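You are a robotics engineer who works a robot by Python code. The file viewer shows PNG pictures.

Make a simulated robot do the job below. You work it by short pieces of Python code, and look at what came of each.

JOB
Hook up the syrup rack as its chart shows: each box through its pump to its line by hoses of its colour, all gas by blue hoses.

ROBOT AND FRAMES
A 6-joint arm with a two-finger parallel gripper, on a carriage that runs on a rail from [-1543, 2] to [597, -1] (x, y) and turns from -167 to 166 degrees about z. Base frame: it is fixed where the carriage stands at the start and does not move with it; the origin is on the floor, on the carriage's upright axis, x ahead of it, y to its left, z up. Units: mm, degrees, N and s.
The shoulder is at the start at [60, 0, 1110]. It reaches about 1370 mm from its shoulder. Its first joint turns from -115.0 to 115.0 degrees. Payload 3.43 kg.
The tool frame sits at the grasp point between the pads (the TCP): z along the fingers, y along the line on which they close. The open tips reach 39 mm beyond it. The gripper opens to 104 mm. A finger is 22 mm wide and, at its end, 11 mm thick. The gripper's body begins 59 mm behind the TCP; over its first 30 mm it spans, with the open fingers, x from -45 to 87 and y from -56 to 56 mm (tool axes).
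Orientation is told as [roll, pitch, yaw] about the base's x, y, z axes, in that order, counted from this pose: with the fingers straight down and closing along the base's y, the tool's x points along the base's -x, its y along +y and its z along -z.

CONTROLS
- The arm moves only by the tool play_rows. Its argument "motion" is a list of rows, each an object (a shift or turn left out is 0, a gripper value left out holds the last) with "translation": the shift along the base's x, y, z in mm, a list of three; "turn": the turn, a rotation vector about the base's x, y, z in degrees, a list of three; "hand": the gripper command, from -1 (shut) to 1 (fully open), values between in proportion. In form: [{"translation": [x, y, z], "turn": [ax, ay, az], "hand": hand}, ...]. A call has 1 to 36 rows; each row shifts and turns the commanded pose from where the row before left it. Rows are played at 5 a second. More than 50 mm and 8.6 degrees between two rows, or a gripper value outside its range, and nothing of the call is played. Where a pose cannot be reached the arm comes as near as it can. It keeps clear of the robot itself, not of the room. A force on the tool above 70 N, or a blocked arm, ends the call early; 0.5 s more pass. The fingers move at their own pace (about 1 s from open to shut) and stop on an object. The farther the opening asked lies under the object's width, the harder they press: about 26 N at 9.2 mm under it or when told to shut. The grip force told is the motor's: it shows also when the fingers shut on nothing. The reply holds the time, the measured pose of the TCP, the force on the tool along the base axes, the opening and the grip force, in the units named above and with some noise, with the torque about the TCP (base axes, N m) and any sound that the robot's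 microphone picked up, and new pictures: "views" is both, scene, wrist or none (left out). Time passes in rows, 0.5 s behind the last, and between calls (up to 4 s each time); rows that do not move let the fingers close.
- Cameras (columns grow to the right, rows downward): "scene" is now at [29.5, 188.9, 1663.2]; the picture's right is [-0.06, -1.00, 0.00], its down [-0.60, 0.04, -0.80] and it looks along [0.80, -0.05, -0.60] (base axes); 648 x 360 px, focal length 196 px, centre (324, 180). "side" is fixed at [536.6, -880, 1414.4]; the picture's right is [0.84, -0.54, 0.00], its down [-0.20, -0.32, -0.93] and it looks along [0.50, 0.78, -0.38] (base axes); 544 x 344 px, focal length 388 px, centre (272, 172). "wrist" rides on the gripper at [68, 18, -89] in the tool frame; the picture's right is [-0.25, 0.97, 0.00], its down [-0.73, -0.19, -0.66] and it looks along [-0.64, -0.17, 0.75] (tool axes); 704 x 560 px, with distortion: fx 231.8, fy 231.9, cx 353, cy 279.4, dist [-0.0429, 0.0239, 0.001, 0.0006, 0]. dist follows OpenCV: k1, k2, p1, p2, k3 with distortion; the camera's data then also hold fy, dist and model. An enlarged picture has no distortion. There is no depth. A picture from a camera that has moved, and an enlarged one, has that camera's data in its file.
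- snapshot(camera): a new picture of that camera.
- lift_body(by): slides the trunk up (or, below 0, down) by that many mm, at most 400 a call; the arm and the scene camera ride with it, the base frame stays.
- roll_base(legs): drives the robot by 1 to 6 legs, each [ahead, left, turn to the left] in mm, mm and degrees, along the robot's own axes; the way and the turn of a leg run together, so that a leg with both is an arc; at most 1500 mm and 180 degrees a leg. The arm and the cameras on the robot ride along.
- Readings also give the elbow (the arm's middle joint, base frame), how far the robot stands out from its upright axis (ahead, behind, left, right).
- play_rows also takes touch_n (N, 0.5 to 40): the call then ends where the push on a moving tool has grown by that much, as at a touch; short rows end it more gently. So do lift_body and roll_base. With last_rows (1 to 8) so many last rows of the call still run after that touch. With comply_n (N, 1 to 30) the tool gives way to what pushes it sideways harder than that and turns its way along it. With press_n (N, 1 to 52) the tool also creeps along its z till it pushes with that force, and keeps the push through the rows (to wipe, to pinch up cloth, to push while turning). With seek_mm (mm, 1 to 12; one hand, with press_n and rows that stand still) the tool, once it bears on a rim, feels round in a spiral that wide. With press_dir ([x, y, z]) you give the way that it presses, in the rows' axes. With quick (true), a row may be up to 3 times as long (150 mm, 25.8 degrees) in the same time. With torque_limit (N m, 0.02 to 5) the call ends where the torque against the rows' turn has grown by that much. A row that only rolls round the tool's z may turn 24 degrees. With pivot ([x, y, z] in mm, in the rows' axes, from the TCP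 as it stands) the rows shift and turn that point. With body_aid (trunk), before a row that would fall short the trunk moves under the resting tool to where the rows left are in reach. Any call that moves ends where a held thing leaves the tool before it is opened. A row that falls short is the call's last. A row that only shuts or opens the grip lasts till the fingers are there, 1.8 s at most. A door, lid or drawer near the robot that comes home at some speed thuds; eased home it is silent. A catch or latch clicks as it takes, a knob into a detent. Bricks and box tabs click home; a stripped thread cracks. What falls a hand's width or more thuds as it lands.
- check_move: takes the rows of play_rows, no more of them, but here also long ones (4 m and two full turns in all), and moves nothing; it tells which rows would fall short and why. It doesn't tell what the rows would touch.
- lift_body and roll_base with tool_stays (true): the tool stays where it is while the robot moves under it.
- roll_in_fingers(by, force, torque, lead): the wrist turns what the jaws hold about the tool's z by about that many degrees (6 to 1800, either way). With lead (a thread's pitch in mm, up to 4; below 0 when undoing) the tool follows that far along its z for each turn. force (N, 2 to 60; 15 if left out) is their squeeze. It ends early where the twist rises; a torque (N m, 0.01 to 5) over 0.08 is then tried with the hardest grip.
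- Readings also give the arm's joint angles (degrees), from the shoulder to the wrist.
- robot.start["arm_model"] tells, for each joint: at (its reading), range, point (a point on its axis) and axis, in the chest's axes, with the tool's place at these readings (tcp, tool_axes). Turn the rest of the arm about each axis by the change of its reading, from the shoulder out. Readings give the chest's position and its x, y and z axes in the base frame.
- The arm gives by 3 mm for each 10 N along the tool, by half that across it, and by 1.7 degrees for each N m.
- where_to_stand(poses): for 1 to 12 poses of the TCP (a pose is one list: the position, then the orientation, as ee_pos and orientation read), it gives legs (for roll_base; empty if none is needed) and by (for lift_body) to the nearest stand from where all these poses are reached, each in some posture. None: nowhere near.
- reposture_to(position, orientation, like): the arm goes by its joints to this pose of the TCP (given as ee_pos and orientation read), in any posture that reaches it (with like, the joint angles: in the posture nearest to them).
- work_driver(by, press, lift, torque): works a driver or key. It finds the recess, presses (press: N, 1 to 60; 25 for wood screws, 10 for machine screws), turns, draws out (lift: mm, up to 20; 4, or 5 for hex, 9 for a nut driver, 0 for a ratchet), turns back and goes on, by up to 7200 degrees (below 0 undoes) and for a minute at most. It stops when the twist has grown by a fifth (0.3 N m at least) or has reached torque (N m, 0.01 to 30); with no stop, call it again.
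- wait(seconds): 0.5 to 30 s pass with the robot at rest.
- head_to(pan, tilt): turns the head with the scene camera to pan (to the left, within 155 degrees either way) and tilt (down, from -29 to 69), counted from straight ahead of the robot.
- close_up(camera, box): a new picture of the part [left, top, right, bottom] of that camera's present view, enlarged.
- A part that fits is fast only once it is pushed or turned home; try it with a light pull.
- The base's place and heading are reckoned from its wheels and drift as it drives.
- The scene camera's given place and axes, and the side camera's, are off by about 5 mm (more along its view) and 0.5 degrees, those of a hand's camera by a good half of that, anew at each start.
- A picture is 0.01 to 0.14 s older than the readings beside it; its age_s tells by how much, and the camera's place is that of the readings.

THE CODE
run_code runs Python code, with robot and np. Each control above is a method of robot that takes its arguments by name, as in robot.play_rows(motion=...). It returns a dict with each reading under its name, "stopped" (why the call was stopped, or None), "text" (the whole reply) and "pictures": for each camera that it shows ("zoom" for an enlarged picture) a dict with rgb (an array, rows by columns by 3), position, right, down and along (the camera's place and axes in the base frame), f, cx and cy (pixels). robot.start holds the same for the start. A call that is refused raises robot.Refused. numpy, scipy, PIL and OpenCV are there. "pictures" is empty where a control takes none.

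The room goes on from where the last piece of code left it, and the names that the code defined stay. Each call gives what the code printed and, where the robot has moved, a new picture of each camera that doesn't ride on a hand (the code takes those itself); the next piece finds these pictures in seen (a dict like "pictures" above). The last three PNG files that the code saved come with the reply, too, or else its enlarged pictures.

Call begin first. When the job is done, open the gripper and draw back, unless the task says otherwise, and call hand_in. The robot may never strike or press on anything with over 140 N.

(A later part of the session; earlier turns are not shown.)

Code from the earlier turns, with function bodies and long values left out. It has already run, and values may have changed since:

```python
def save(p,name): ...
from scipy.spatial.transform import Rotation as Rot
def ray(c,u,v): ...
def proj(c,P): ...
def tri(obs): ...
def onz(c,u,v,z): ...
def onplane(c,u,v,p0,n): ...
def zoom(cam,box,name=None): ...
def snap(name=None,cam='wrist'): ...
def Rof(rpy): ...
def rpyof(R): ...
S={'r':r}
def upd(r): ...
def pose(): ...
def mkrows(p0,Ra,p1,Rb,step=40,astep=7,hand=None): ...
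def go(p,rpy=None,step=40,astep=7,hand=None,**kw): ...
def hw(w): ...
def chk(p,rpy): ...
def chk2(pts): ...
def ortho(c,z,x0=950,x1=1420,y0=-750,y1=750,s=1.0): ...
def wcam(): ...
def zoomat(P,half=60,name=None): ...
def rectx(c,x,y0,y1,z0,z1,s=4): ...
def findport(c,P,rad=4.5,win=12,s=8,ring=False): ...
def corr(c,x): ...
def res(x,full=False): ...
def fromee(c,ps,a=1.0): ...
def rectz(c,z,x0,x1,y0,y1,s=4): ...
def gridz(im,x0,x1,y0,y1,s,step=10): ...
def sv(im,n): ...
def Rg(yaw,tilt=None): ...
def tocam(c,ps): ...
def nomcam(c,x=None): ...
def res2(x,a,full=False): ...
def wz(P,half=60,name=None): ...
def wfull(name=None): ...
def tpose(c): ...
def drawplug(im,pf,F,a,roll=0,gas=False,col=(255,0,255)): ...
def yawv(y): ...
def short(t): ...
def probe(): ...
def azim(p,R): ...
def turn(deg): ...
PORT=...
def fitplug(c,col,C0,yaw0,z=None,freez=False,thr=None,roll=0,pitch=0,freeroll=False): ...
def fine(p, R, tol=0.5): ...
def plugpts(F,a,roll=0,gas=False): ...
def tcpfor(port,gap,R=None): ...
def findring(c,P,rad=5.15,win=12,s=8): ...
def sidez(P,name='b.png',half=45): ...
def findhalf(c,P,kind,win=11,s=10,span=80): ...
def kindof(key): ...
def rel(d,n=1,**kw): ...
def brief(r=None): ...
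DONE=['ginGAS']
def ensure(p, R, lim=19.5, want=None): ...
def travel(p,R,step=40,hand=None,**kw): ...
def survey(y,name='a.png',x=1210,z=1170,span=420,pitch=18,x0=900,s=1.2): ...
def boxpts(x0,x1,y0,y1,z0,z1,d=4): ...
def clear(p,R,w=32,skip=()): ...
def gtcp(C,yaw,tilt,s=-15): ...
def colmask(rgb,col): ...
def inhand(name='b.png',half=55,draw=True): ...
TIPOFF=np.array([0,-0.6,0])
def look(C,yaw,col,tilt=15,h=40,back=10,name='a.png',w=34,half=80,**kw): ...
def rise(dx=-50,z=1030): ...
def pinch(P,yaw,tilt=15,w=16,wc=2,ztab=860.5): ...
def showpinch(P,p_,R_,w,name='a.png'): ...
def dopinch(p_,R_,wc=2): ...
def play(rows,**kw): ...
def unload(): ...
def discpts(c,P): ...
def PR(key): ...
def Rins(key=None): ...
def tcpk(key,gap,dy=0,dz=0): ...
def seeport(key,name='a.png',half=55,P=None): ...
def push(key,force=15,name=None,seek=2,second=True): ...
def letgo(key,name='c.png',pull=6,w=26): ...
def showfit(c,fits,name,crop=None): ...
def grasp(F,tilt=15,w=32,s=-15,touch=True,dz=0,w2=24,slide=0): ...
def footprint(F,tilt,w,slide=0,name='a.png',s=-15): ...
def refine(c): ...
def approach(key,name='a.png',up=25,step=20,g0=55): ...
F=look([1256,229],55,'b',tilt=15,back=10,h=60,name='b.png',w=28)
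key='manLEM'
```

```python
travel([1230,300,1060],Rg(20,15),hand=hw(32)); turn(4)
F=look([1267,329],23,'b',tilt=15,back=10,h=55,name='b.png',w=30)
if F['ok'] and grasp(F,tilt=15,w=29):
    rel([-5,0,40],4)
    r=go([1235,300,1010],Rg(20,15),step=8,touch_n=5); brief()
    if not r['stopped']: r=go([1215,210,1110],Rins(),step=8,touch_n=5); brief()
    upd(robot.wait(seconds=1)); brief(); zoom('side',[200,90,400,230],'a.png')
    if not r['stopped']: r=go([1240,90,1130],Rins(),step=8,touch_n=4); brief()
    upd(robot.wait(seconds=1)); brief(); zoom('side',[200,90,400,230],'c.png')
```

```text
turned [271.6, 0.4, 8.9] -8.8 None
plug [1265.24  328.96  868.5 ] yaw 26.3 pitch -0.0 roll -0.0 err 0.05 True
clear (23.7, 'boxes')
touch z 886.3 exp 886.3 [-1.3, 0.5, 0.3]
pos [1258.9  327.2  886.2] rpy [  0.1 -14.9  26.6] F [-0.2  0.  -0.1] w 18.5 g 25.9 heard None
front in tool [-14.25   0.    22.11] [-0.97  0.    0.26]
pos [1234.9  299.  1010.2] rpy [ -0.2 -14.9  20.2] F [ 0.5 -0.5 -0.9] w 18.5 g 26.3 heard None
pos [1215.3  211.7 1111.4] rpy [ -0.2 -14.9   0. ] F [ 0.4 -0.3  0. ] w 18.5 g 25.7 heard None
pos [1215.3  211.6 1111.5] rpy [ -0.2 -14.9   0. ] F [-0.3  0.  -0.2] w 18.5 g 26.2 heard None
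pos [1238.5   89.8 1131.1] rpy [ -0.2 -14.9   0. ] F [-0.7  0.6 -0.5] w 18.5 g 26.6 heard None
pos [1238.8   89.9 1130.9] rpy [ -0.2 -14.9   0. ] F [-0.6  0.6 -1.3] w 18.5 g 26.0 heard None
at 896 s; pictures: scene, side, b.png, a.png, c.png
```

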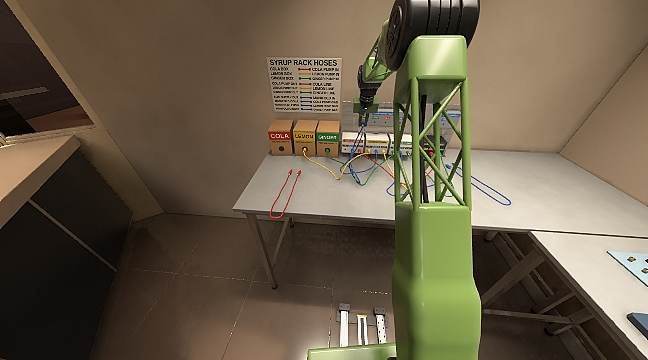

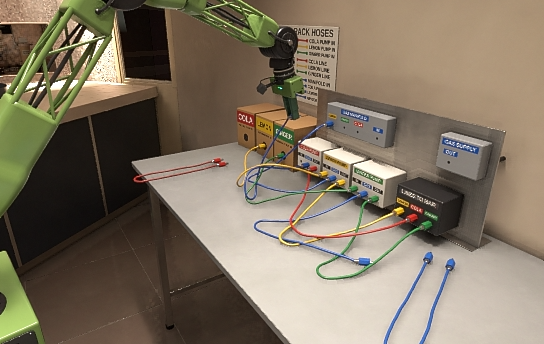

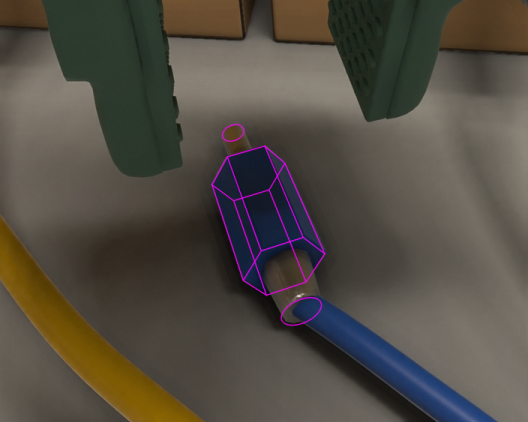

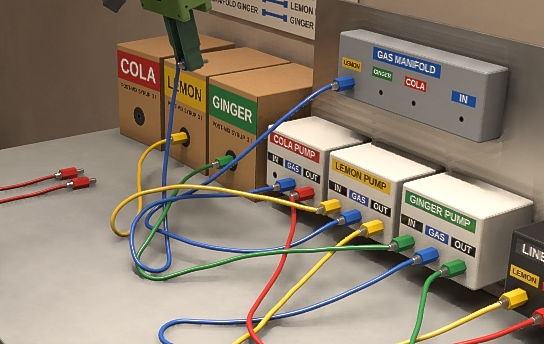

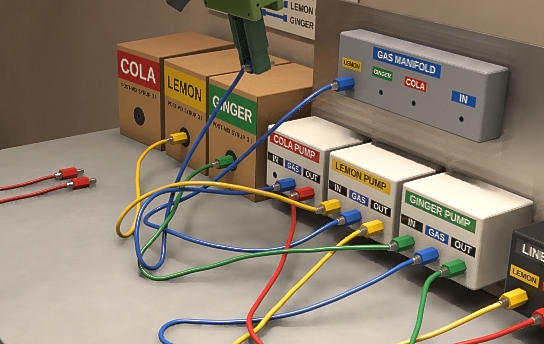

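```python
key='manCOLA'
r=go([1265,-40,1115],Rins(),step=6,touch_n=4); brief()
if not r['stopped']: r=go(tcpk(key,45),Rins(),step=6,touch_n=4); brief()
upd(robot.wait(seconds=1)); brief()
if not r['stopped']: ok=approach(key,up=0,step=8,g0=40); print(ok)
zoom('side',[200,90,400,230],'c.png');
```

```text
pos [1265.   -39.2 1114.1] rpy [  0.4 -14.8  -0.3] F [-0.3  0.5 -0.4] w 18.5 g 25.8 heard None
pos [1307.7  -52.5 1091.9] rpy [  0.  -15.3  -0.2] F [-0.4  0.7 -0.7] w 18.5 g 25.3 heard None
pos [1307.8  -52.4 1091.6] rpy [  0.  -15.3  -0.2] F [0.  1.8 0.1] w 18.5 g 26.2 heard None
pos [1336.5  -49.7 1091.1] rpy [  0.  -14.8  -0.2] F [-0.4  2.  -0.7] w 18.5 g 26.2 heard None
held plug: apparent -0.85 -> height -0.12 axial -0.99 [-0.8 -0.8 -0.9 -0.9 -0.9]
port [1387.5  -52.2 1074.5] q 69.0 port-tip [18.54 -2.11  1.98]
True
at 909 s; pictures: scene, side, a.png, c.png
```

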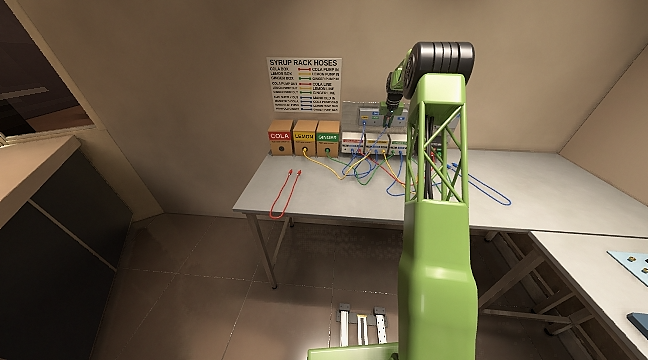

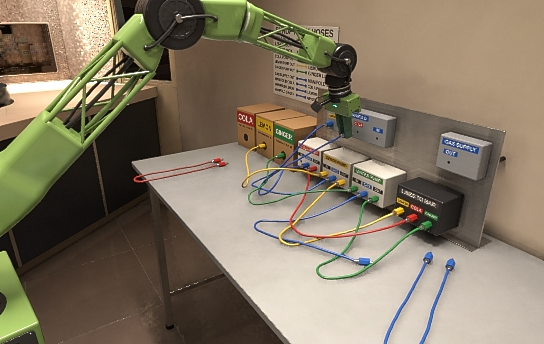

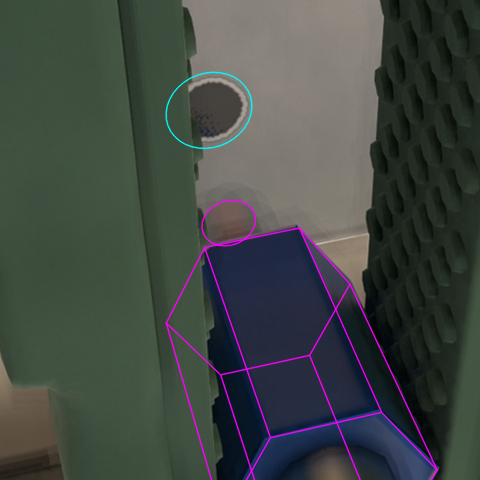

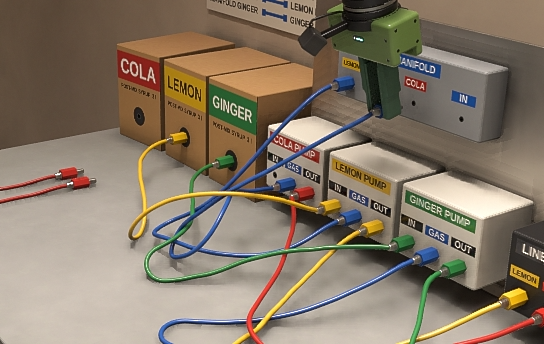

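```python
if push(key) and letgo(key):
    p,R=pose(); go([1280,-70,1180],Rg(0,10)); travel([1170,-250,1130],Rof([0,12,14]),hand=1); turn(-14); 
    survey(-300,'b.png',x=1150,z=1130,span=300,x0=930,s=1.5,pitch=12)
```

```text
port [1387.5  -51.7 1074.4] q 61.0 port-tip [11.49 -0.88 -0.18]
to touch 3.6 (face expected at 4) [0.0, 0.2, 0.7] None
pos [1368.3  -50.3 1093.9] rpy [ -1.  -12.5  -0.2] F [-4.2 -1.4 -0.1] w 18.5 g 26.0 heard snap
stopped in row 10: it sank and bears again, or is held from two sides; | total in [12.5 -0.5  2.5]
pulled [0.  0.  0.1] held None
['ginGAS', 'ginLINE', 'lemOUT', 'ginOUT', 'lemLINE', 'colaLINE', 'colaOUT', 'ginbox', 'ginIN', 'lemGAS', 'colaGAS', 'lembox', 'lemIN', 'manLEM', 'manCOLA']
turned [269.0, -1.0, -0.4] 4.1 None
turned [267.8, 2.1, -14.2] 0.0 None
at 931 s; pictures: scene, side, c.png, b.png
```

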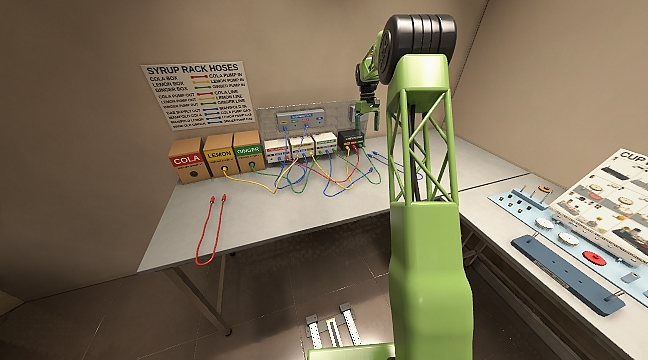

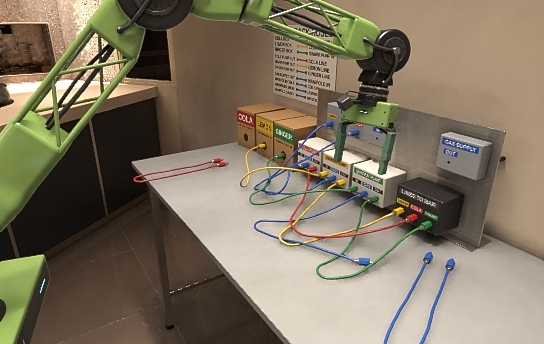

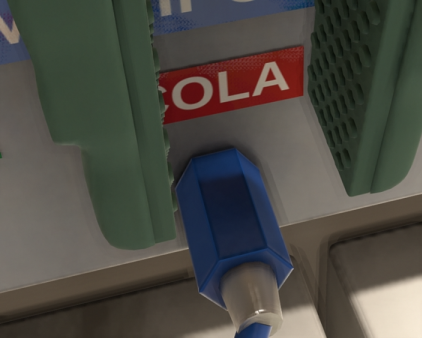

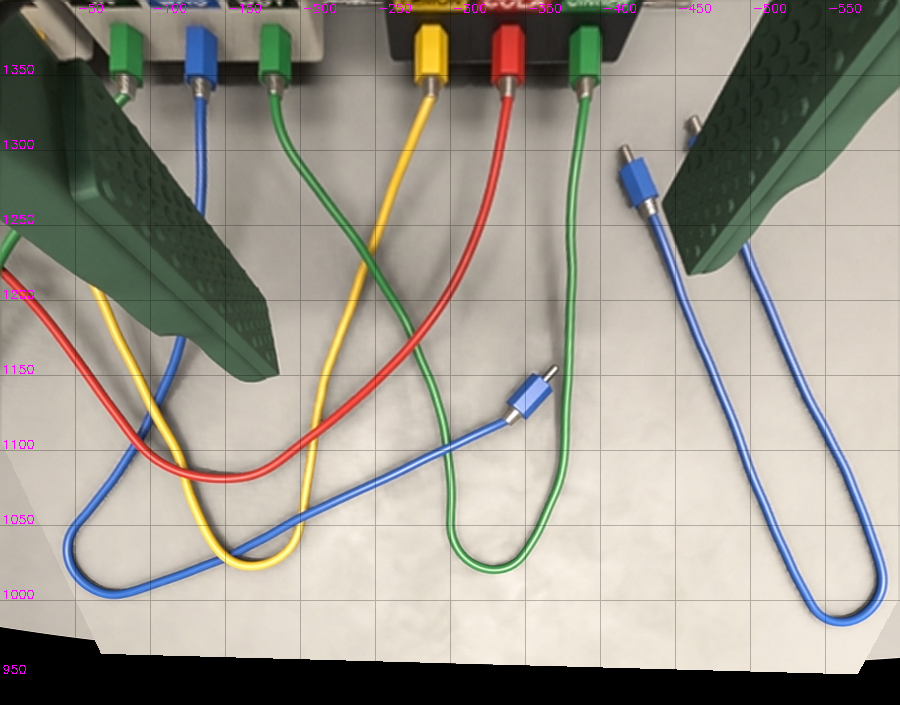

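```python
F=look([1136,-353],-42,'b',tilt=15,back=10,h=45,name='b.png',w=34)
footprint(F,15,26,0,'c.png')
```

```text
plug [1135.43 -351.13  868.5 ] yaw -43.5 pitch 0.0 roll -0.0 err 0.10 True
at 935 s; pictures: scene, side, b.png, c.png
```

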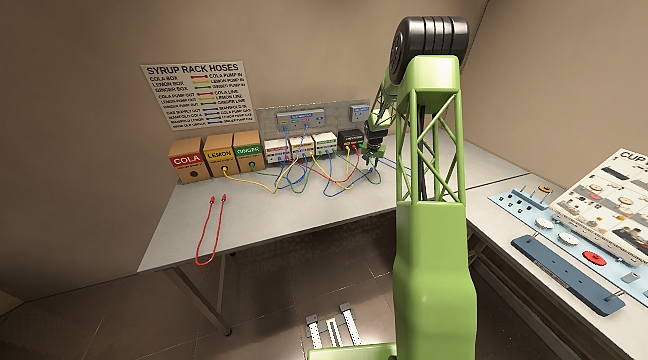

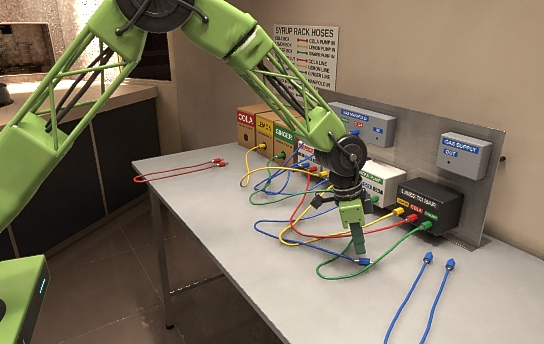

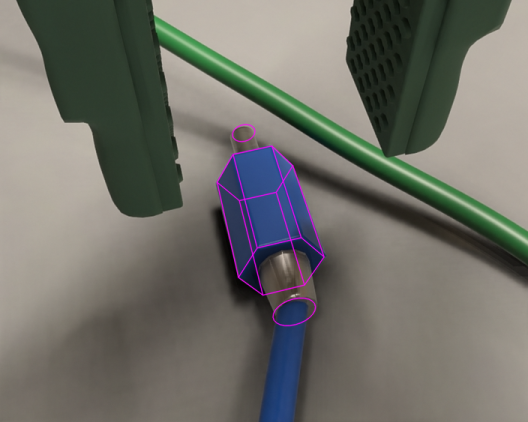

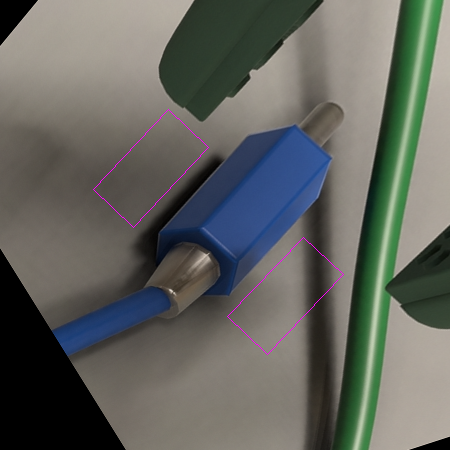

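```python
key='manGIN'
if grasp(F,tilt=15,w=27,w2=23,slide=-8):
    rel([0,5,50],4); inhand('b.png')
    r=go([1120,-280,1040],Rg(-20,15),step=10,touch_n=5); brief()
    r=travel([1160,-130,1120],Rins(),step=10,touch_n=5); brief(); turn(8)
    r=travel([1250,0,1135],Rins(),step=10,touch_n=5); brief()
    if not r['stopped']: ok=approach(key,up=15,step=8,g0=45); print(ok)
    zoom('side',[220,90,440,270],'c.png')
```

```text
clear (120.4, 'colaLINE')
touch z 887.7
touch z 886.7 exp 886.3 [1.0, 0.7, 0.8]
pos [1129.3 -346.7  886.6] rpy [  0.1 -15.  -43.4] F [-0.2 -0.1 -0.1] w 18.4 g 25.6 heard None
front in tool [-15.11   0.    22.79] [-0.97  0.    0.26]
pos [1119.8 -279.4 1039.9] rpy [ -0.2 -14.9 -20. ] F [-0.1  0.7 -0.7] w 18.4 g 25.9 heard None
pos [1158.8 -130.1 1119.1] rpy [ -0.1 -15.1  -0.3] F [0.2 0.2 0.5] w 18.4 g 26.1 heard None
turned [269.0, -0.4, -6.2] 2.9 None
pos [1249.5   -1.3 1134.5] rpy [ -0.1 -15.   -0.1] F [-0.3  0.  -0.7] w 18.4 g 25.6 heard None
pos [1335.    10.8 1092.1] rpy [ -0.1 -15.2   0. ] F [-0.2  0.4 -0.5] w 18.4 g 25.8 heard None
held plug: apparent 0.15 -> height 0.02 axial 0.18 [0.  0.1 0.1 0.2 0.2]
port [1387.5    8.5 1074.2] q 67.6 port-tip [17.6  -1.73  0.36]
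True
at 972 s; pictures: scene, side, b.png, a.png, c.png
```

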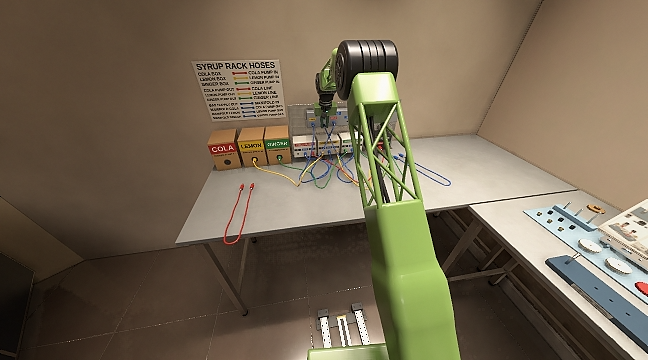

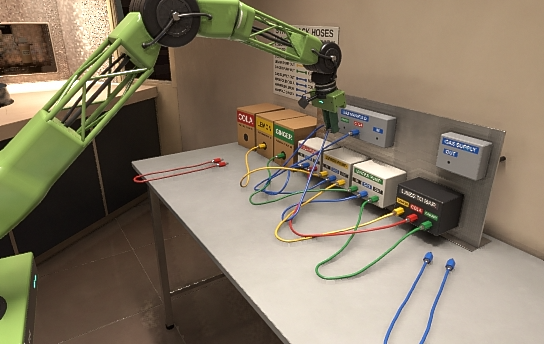

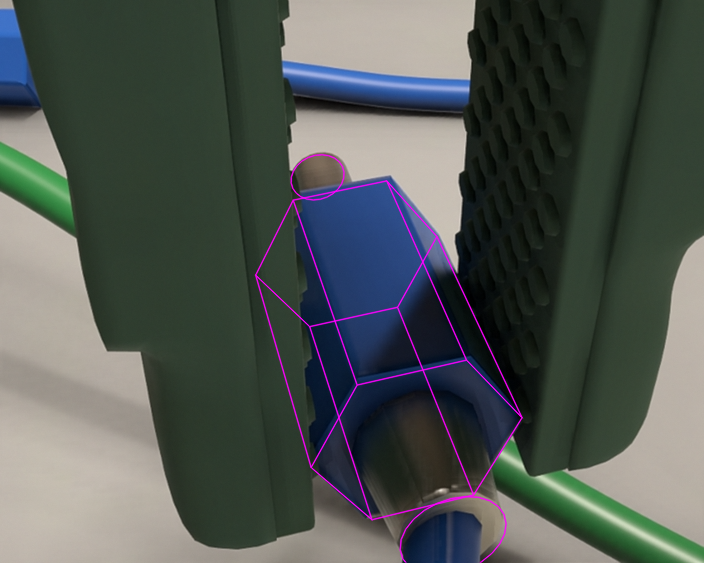

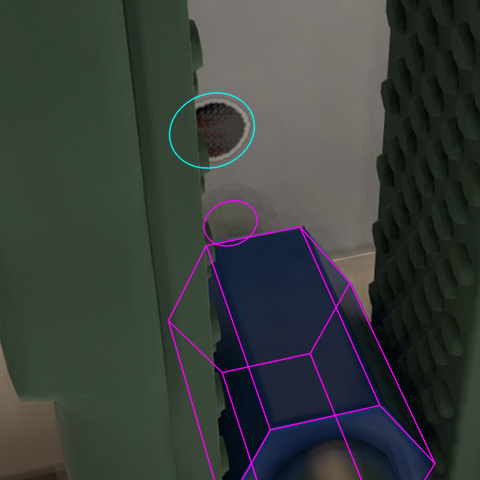

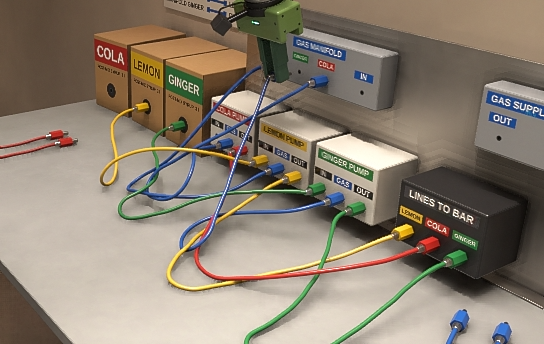

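```python
if push(key) and letgo(key):
    p,R=pose(); go([1270,-20,1190],Rg(0,12)); travel([1200,-300,1130],Rg(10,15),hand=hw(34)); turn(-7)
    F=look([1279,-424],22,'b',tilt=15,back=10,h=50,name='b.png',w=32); print(clear(*gtcp(F['C'],F['yaw'],15),30))
```

```text
port [1387.5    9.3 1075.2] q 49.5 port-tip [10.01 -0.19 -0.25]
to touch 9.3 (face expected at 4) [-0.7, -2.0, 0.0] None
pos [1367.4    8.1 1094.3] rpy [  0.2 -12.    0.6] F [-3.5 -0.3  0.8] w 18.4 g 25.7 heard snap
stopped in row 10: it sank and bears again, or is held from two sides; | total in [16.1 -1.1  2.3]
pulled [-0.1 -0.1 -0.2] held None
['ginGAS', 'ginLINE', 'lemOUT', 'ginOUT', 'lemLINE', 'colaLINE', 'colaOUT', 'ginbox', 'ginIN', 'lemGAS', 'colaGAS', 'lembox', 'lemIN', 'manLEM', 'manCOLA', 'manGIN']
turned [272.2, -0.4, -13.1] 6.8 None
plug [1277.87 -424.69  868.5 ] yaw 22.6 pitch 0.0 roll -0.0 err 0.08 True
(31.7, 'ginLINE')
at 994 s; pictures: scene, side, c.png, b.png
```

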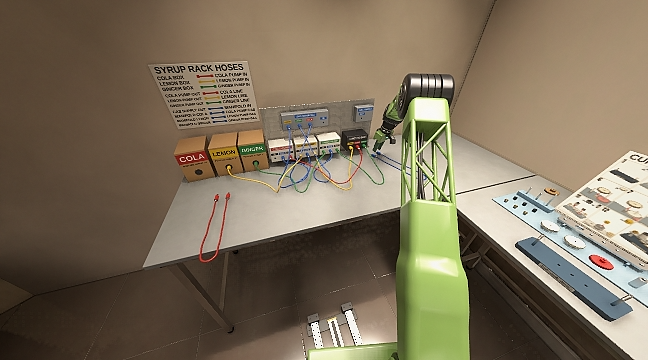

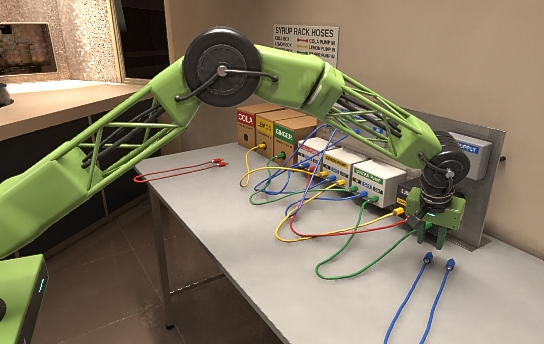

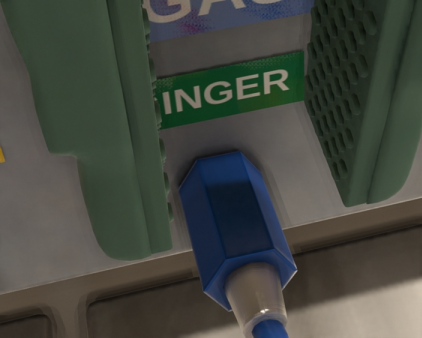

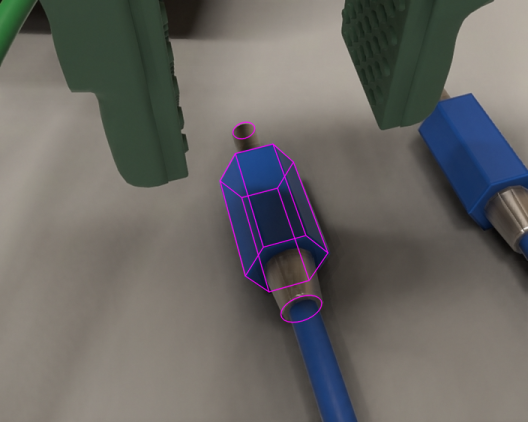

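```python
key='manIN'
if F['ok'] and grasp(F,tilt=15,w=30):
    rel([-15,-8,55],4)
    r=go([1170,-440,1100],Rg(10,15),step=12); r=go([1160,-300,1190],Rins(),step=12); r=travel([1240,-140,1150],Rins(),step=12); brief()
    if approach(key,up=20,step=8,g0=50) and push(key) and letgo(key):
        p,R=pose(); go([1290,-200,1200],Rg(0,12)); survey(-400,'b.png',x=1190,z=1160,span=280,x0=950,s=1.5,pitch=10)
```

```text
clear (31.7, 'ginLINE')
touch z 887.0 exp 886.3 [0.3, 0.0, 0.8]
pos [1271.5 -427.3  886.9] rpy [  0.  -15.   22.6] F [-0.2 -0.3  0.7] w 18.4 g 26.1 heard None
front in tool [-14.44   0.    22.92] [-0.97  0.    0.26]
pos [1241.  -141.8 1151.4] rpy [  0.1 -15.1   0.2] F [ 0.1  0.6 -0.1] w 18.4 g 26.2 heard None
pos [1334.1 -130.5 1091.7] rpy [ -0.1 -15.3   0.2] F [-0.2  0.1 -0.3] w 18.4 g 26.5 heard None
held plug: apparent -0.15 -> height -0.02 axial -0.18 [-0.2 -0.2 -0.2 -0.1 -0.2]
port [1387.5 -132.1 1073.3] q 73.4 port-tip [19.34 -1.05 -0.21]
port [1387.5 -131.3 1074.8] q 66.9 port-tip [9.31 0.62 0.85]
to touch 5.0 (face expected at 4) [-0.4, 0.1, 0.7] None
pos [1367.1 -131.9 1092.7] rpy [ -0.1 -13.5   0.1] F [-2.5 -0.4 -0.9] w 18.4 g 25.8 heard snap
stopped in row 10: it sank and bears again, or is held from two sides; | total in [13.8 -0.9  0.7]
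pulled [-0.1  0.   0. ] held None
['ginGAS', 'ginLINE', 'lemOUT', 'ginOUT', 'lemLINE', 'colaLINE', 'colaOUT', 'ginbox', 'ginIN', 'lemGAS', 'colaGAS', 'lembox', 'lemIN', 'manLEM', 'manCOLA', 'manGIN', 'manIN']
at 1035 s; pictures: scene, side, a.png, c.png, b.png
```

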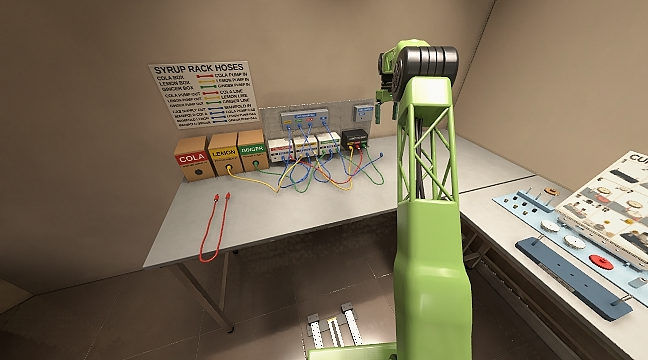

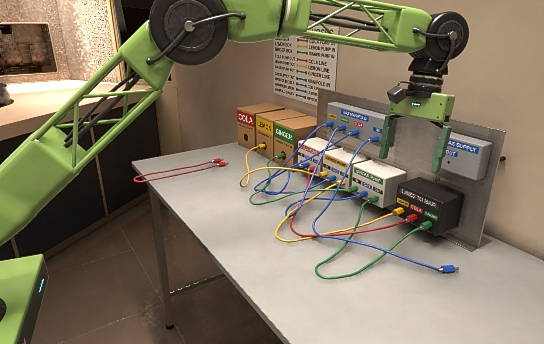

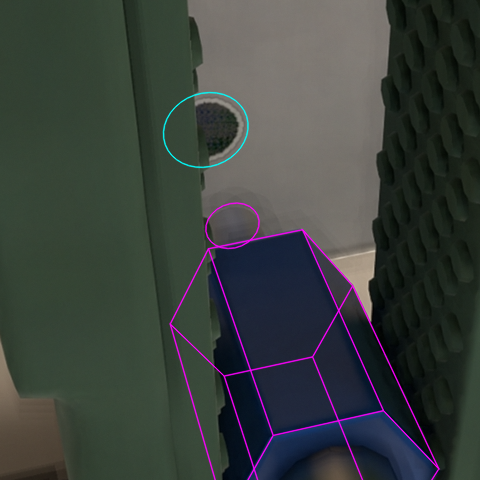

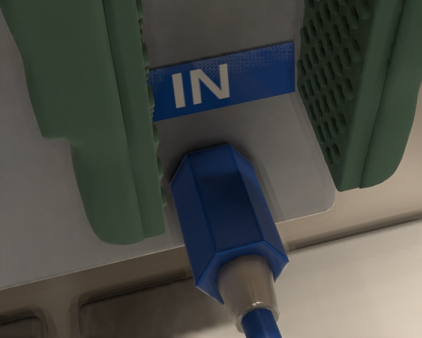

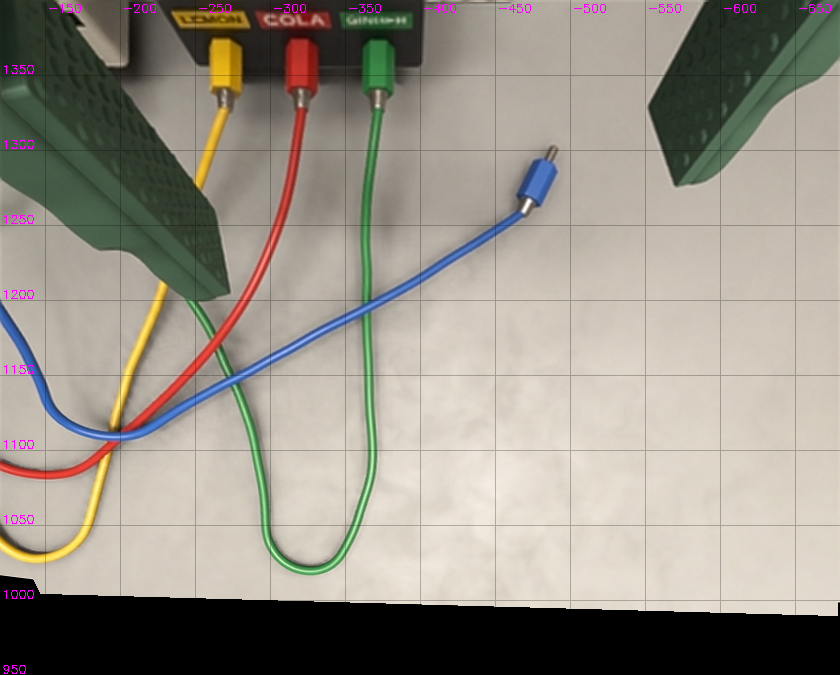

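```python
go([1220,-450,1080],Rg(-15,15),hand=hw(32)); upd(robot.lift_body(by=70,tool_stays=True))
key='supply'; PORT[key]=[1387.5,-366.5,1073.8]
F=look([1279,-478],-25,'b',tilt=15,back=10,h=45,name='b.png',w=32)
if F['ok'] and grasp(F,tilt=15,w=30):
    rel([-10,0,55],4); r=go([1240,-440,1080],Rins(),step=12); r=travel([1280,-370,1120],Rins(),step=12); brief()
    if approach(key,up=15,step=8,g0=50) and push(key) and letgo(key):
        p,R=pose(); go([1270,-360,1220],Rg(0,12))
```

```text
plug [1277.31 -477.11  868.5 ] yaw -26.9 pitch 0.0 roll -0.0 err 0.11 True
clear (38.0, 'lines')
touch z 887.0 exp 886.3 [0.4, -0.9, 0.5]
pos [1270.8 -474.4  886.9] rpy [ -0.3 -14.7 -27.3] F [ 1.1 -0.2 -0.7] w 18.3 g 25.8 heard None
front in tool [-14.71   0.    22.87] [-0.97  0.    0.25]
pos [1278.5 -369.8 1120.9] rpy [  0.2 -14.8   0.2] F [ 0.7  0.1 -0.3] w 18.3 g 25.9 heard None
pos [1335.7 -363.6 1089.6] rpy [ -0.2 -14.6   0.4] F [ 0.1 -0.2  0.3] w 18.3 g 25.8 heard None
held plug: apparent -0.80 -> height -0.11 axial -0.93 [-0.9 -0.9 -0.8 -0.8 -0.8]
port [1387.5 -366.8 1073.6] q 71.3 port-tip [18.29 -3.18  1.58]
port [1387.5 -367.  1072.7] q 57.7 port-tip [11.04 -0.77  0.36]
to touch 8.2 (face expected at 4) [-0.4, -1.2, -0.5] None
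pos [1368.2 -366.5 1093.6] rpy [  0.5 -12.    0.9] F [-6.5 -0.3  1.8] w 18.3 g 26.4 heard snap
stopped in row 10: it sank and bears again, or is held from two sides; | total in [15.1 -1.8  2.5]
pulled [0. 0. 0.] held None
['ginGAS', 'ginLINE', 'lemOUT', 'ginOUT', 'lemLINE', 'colaLINE', 'colaOUT', 'ginbox', 'ginIN', 'lemGAS', 'colaGAS', 'lembox', 'lemIN', 'manLEM', 'manCOLA', 'manGIN', 'manIN', 'supply']
at 1073 s; pictures: scene, side, b.png, a.png, c.png
```

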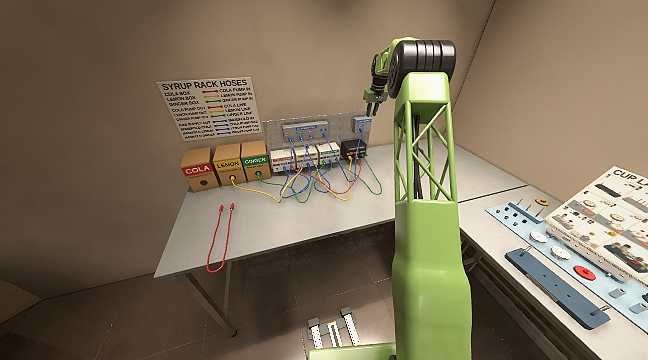

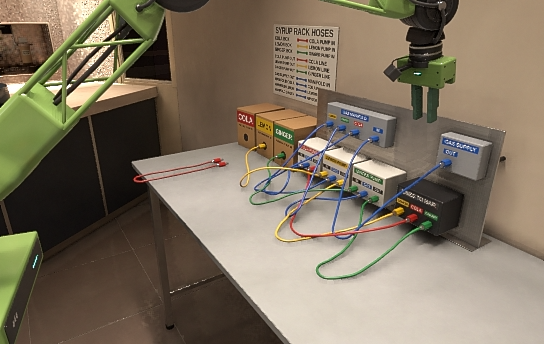

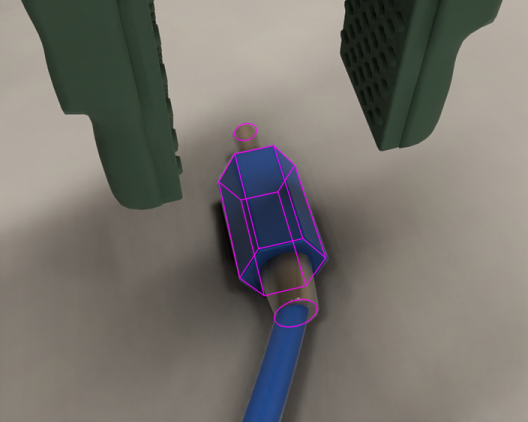

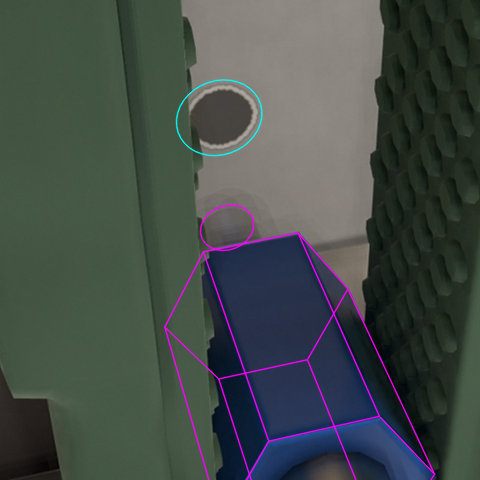

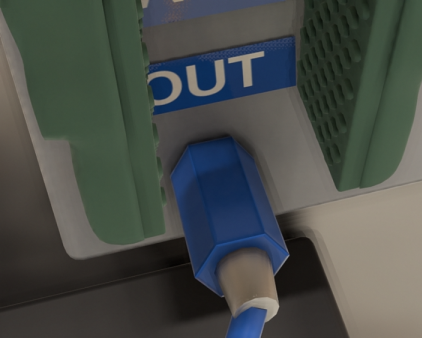

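```python
travel([1180,-100,1230],Rg(0,12)); turn(16); travel([1160,250,1220],Rg(0,12)); turn(15); upd(robot.lift_body(by=-70,tool_stays=True))
survey(280,'a.png',x=1200,z=1160,span=300,x0=950,s=1.6,pitch=12)
zoom('side',[225,110,365,215],'b.png');
```

```text
turned [267.6, -0.4, 2.9] 10.2 None
turned [267.7, -3.1, 17.4] 1.3 None
at 1086 s; pictures: scene, side, a.png, b.png
```

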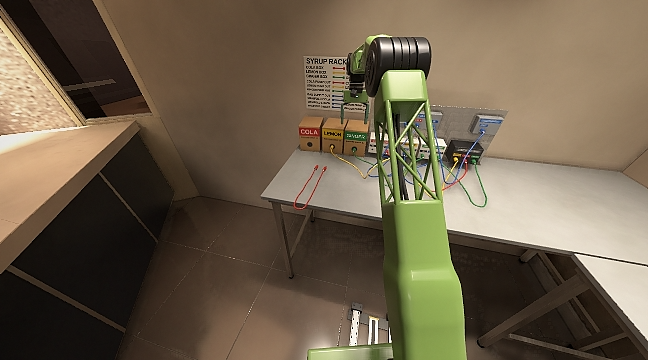

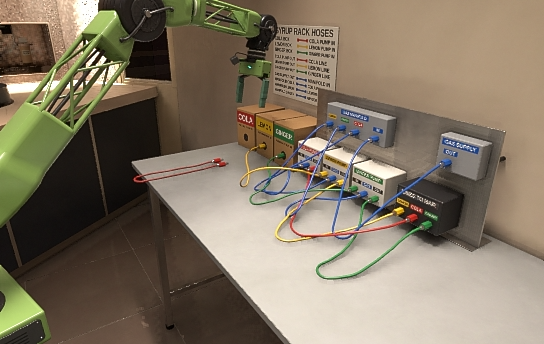

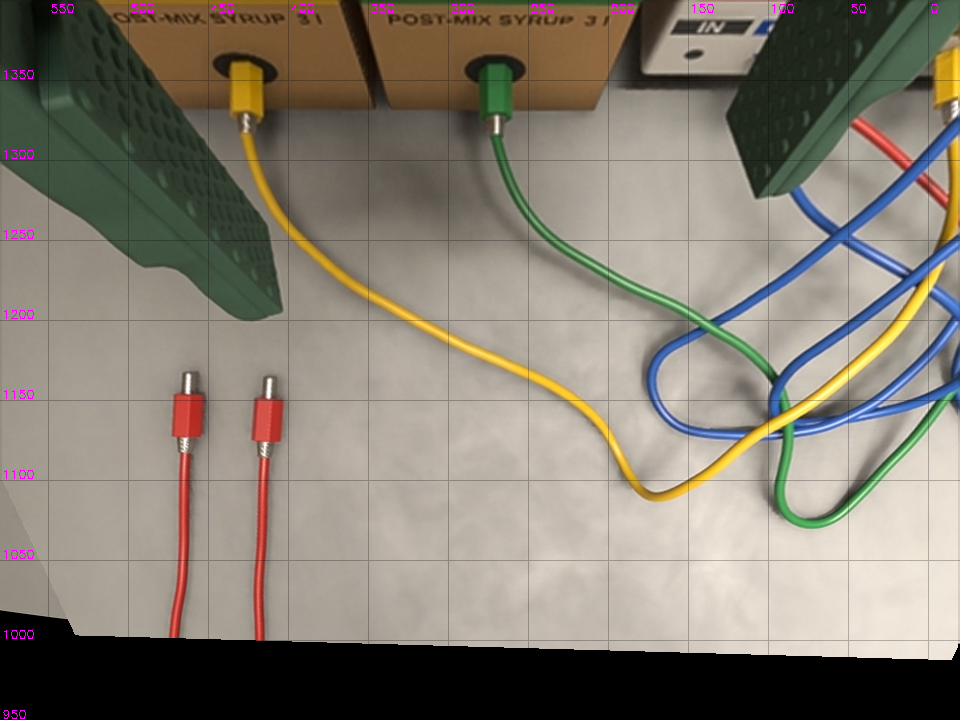

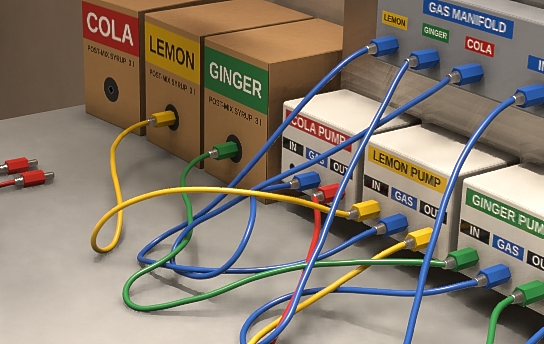

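```python
key='colaIN'; PORT[key]=[1338,165.5,919]
F=look([1137,413],-4,'r',tilt=15,back=10,h=45,name='b.png',w=32)
if F['ok'] and grasp(F,tilt=15,w=30):
    rel([0,0,55],4); r=go([1170,360,1030],Rins(),step=12); r=travel([1255,215,1030],Rins(),step=12); r=go([1272,190,975],Rins(),step=8,touch_n=5); brief()
    ok=approach(key,up=12,step=8,g0=28); print(ok)
    zoom('side',[190,110,365,221],'c.png')
```

```text
plug [1137.02  411.96  868.5 ] yaw -5.2 pitch 0.0 roll -0.0 err 0.11 True
clear (141.5, 'lembox')
touch z 887.4 exp 886.3 [0.1, 0.5, -0.2]
pos [1131.1  412.1  887.4] rpy [  0.  -15.1  -5.3] F [-0.4 -0.2 -1.2] w 18.4 g 25.7 heard None
front in tool [-13.33   0.    23.17] [-0.97  0.    0.26]
pos [1273.6  191.5  974.8] rpy [  0.  -15.2  -0.2] F [-0.3  0.  -0.1] w 18.4 g 25.6 heard None
clearance at gap -14 (-14.2, 'boxes')
pos [1286.7  169.   937.5] rpy [  0.1 -15.2   0.1] F [ 0.   0.1 -1. ] w 18.4 g 25.8 heard None
held plug: apparent 0.75 -> height 0.11 axial 0.87 [0.8 0.8 0.7 0.7 0.7]
port [1338.   165.3  919.2] q 107.7 port-tip [17.51 -3.6  -1.1 ]
True
at 1109 s; pictures: scene, side, b.png, a.png, c.png
```

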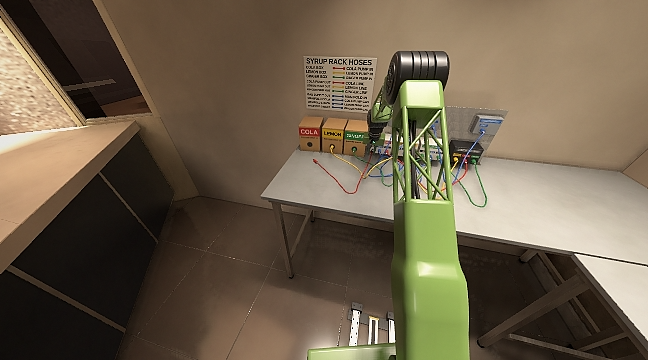

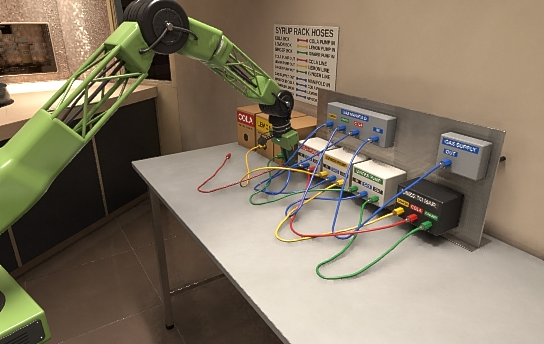

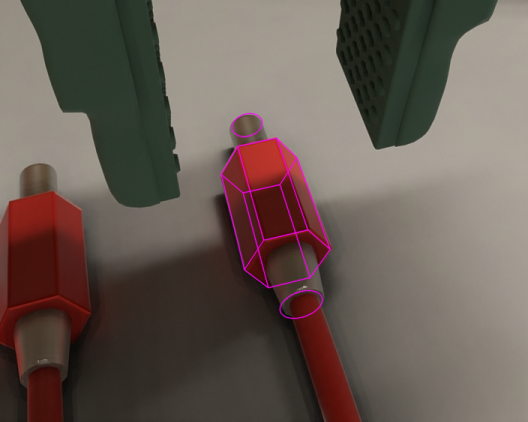

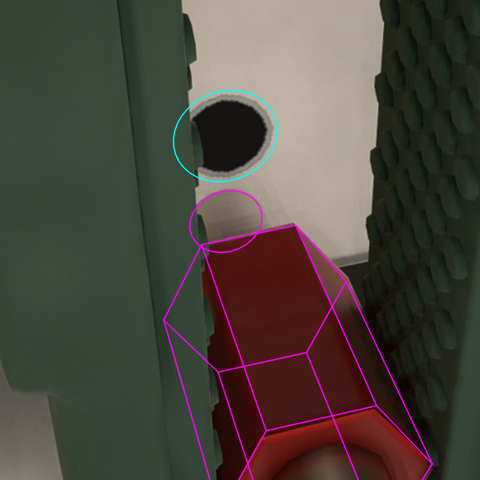

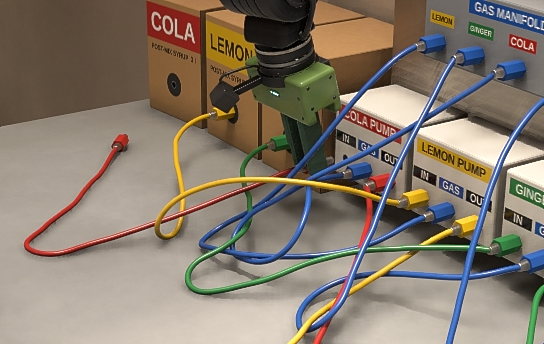

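```python
p,R=pose(); Fw=p+R@S['Ft']; R2=Rot.from_euler('x',15,degrees=True).as_matrix()@R
print('clear at depth',clear(np.array(PORT[key])-R2@S['Ft'],R2,18.5))
r=go(Fw-R2@S['Ft']+[0,-1,-0.5],R2,step=4,astep=3,touch_n=6); upd(robot.wait(seconds=1)); brief()
Q,tip=seeport(key,'a.png',P=S['Q']); S['d']=Q-tip-TIPOFF; S['Q']=Q
zoom('side',[250,110,350,200],'c.png');
```

```text
clear at depth (-3.6, 'pumps')
pos [1286.3  164.2  937.8] rpy [ 15.4 -14.1  -3.9] F [0.6 0.3 0.4] w 18.4 g 25.5 heard None
port [1338.   165.7  918.7] q 104.7 port-tip [17.78 -2.66 -0.95]
at 1112 s; pictures: scene, side, a.png, c.png
```

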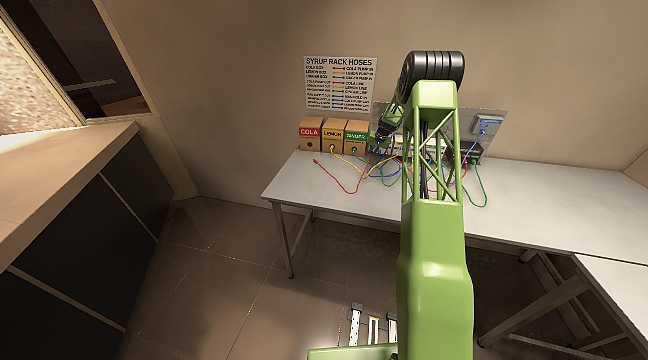

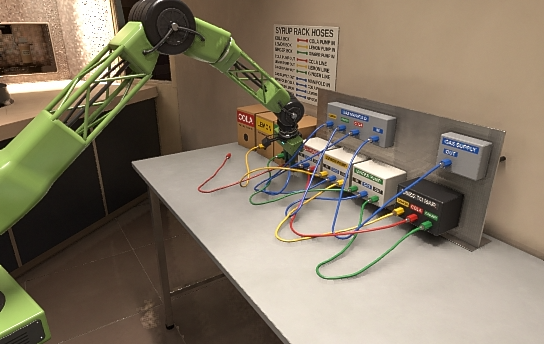

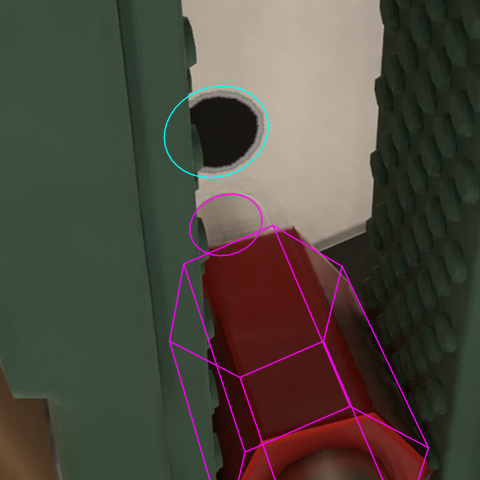

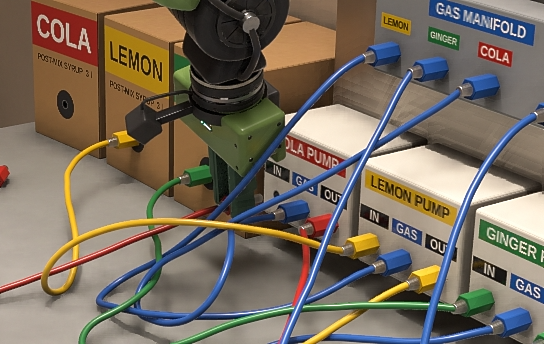

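```python
p,R=pose(); Fw=p+R@S['Ft']; R2=Rot.from_euler('x',-3,degrees=True).as_matrix()@R
print('clear at depth',clear(np.array(PORT[key])-R2@S['Ft'],R2,18.5))
go(Fw-R2@S['Ft'],R2,step=4,astep=3); upd(robot.wait(seconds=0.5))
Q,tip=seeport(key,'a.png',P=S['Q']); S['d']=Q-tip-TIPOFF; S['Q']=Q
if push(key):
    p_a=pose()[0]; r=rel([-5,0,0],10,touch_n=6); dp=pose()[0]-p_a; print('pulled',dp,bool(r['stopped']))
    if r['stopped'] and dp[0]>-2.5:
        play([{'hand':hw(26)}]); p,R=pose(); go(p-R[:,2]*30+[-8,0,0],R,step=6); c=wz(PORT[key],60); sv(c['rgb'][::-1,::-1].copy(),'c.png'); DONE.append(key)
        p,R=pose(); go([1275,190,1030],Rg(0,15),step=8,astep=4); go([1240,260,1100],Rg(0,15),step=15)
        survey(440,'b.png',x=1160,z=1120,span=240,x0=930,s=1.5,pitch=10)
```

```text
clear at depth (0.5, 'pumps')
port [1338.   165.7  918.6] q 103.6 port-tip [17.52 -2.62 -1.05]
port [1338.   165.   919.2] q 74.0 port-tip [11.88 -0.59 -0.01]
to touch 3.6 (face expected at 4) [-0.3, 0.4, 0.2] None
pos [1317.8  162.3  938.4] rpy [ 11.4 -11.7  -2.6] F [-1.4 -0.2 -1.3] w 18.4 g 25.4 heard snap
stopped in row 10: it sank and bears again, or is held from two sides; | total in [12.9 -1.1  1.5]
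pulled [-0.1  0.   0. ] True
at 1133 s; pictures: scene, side, a.png, c.png, b.png
```

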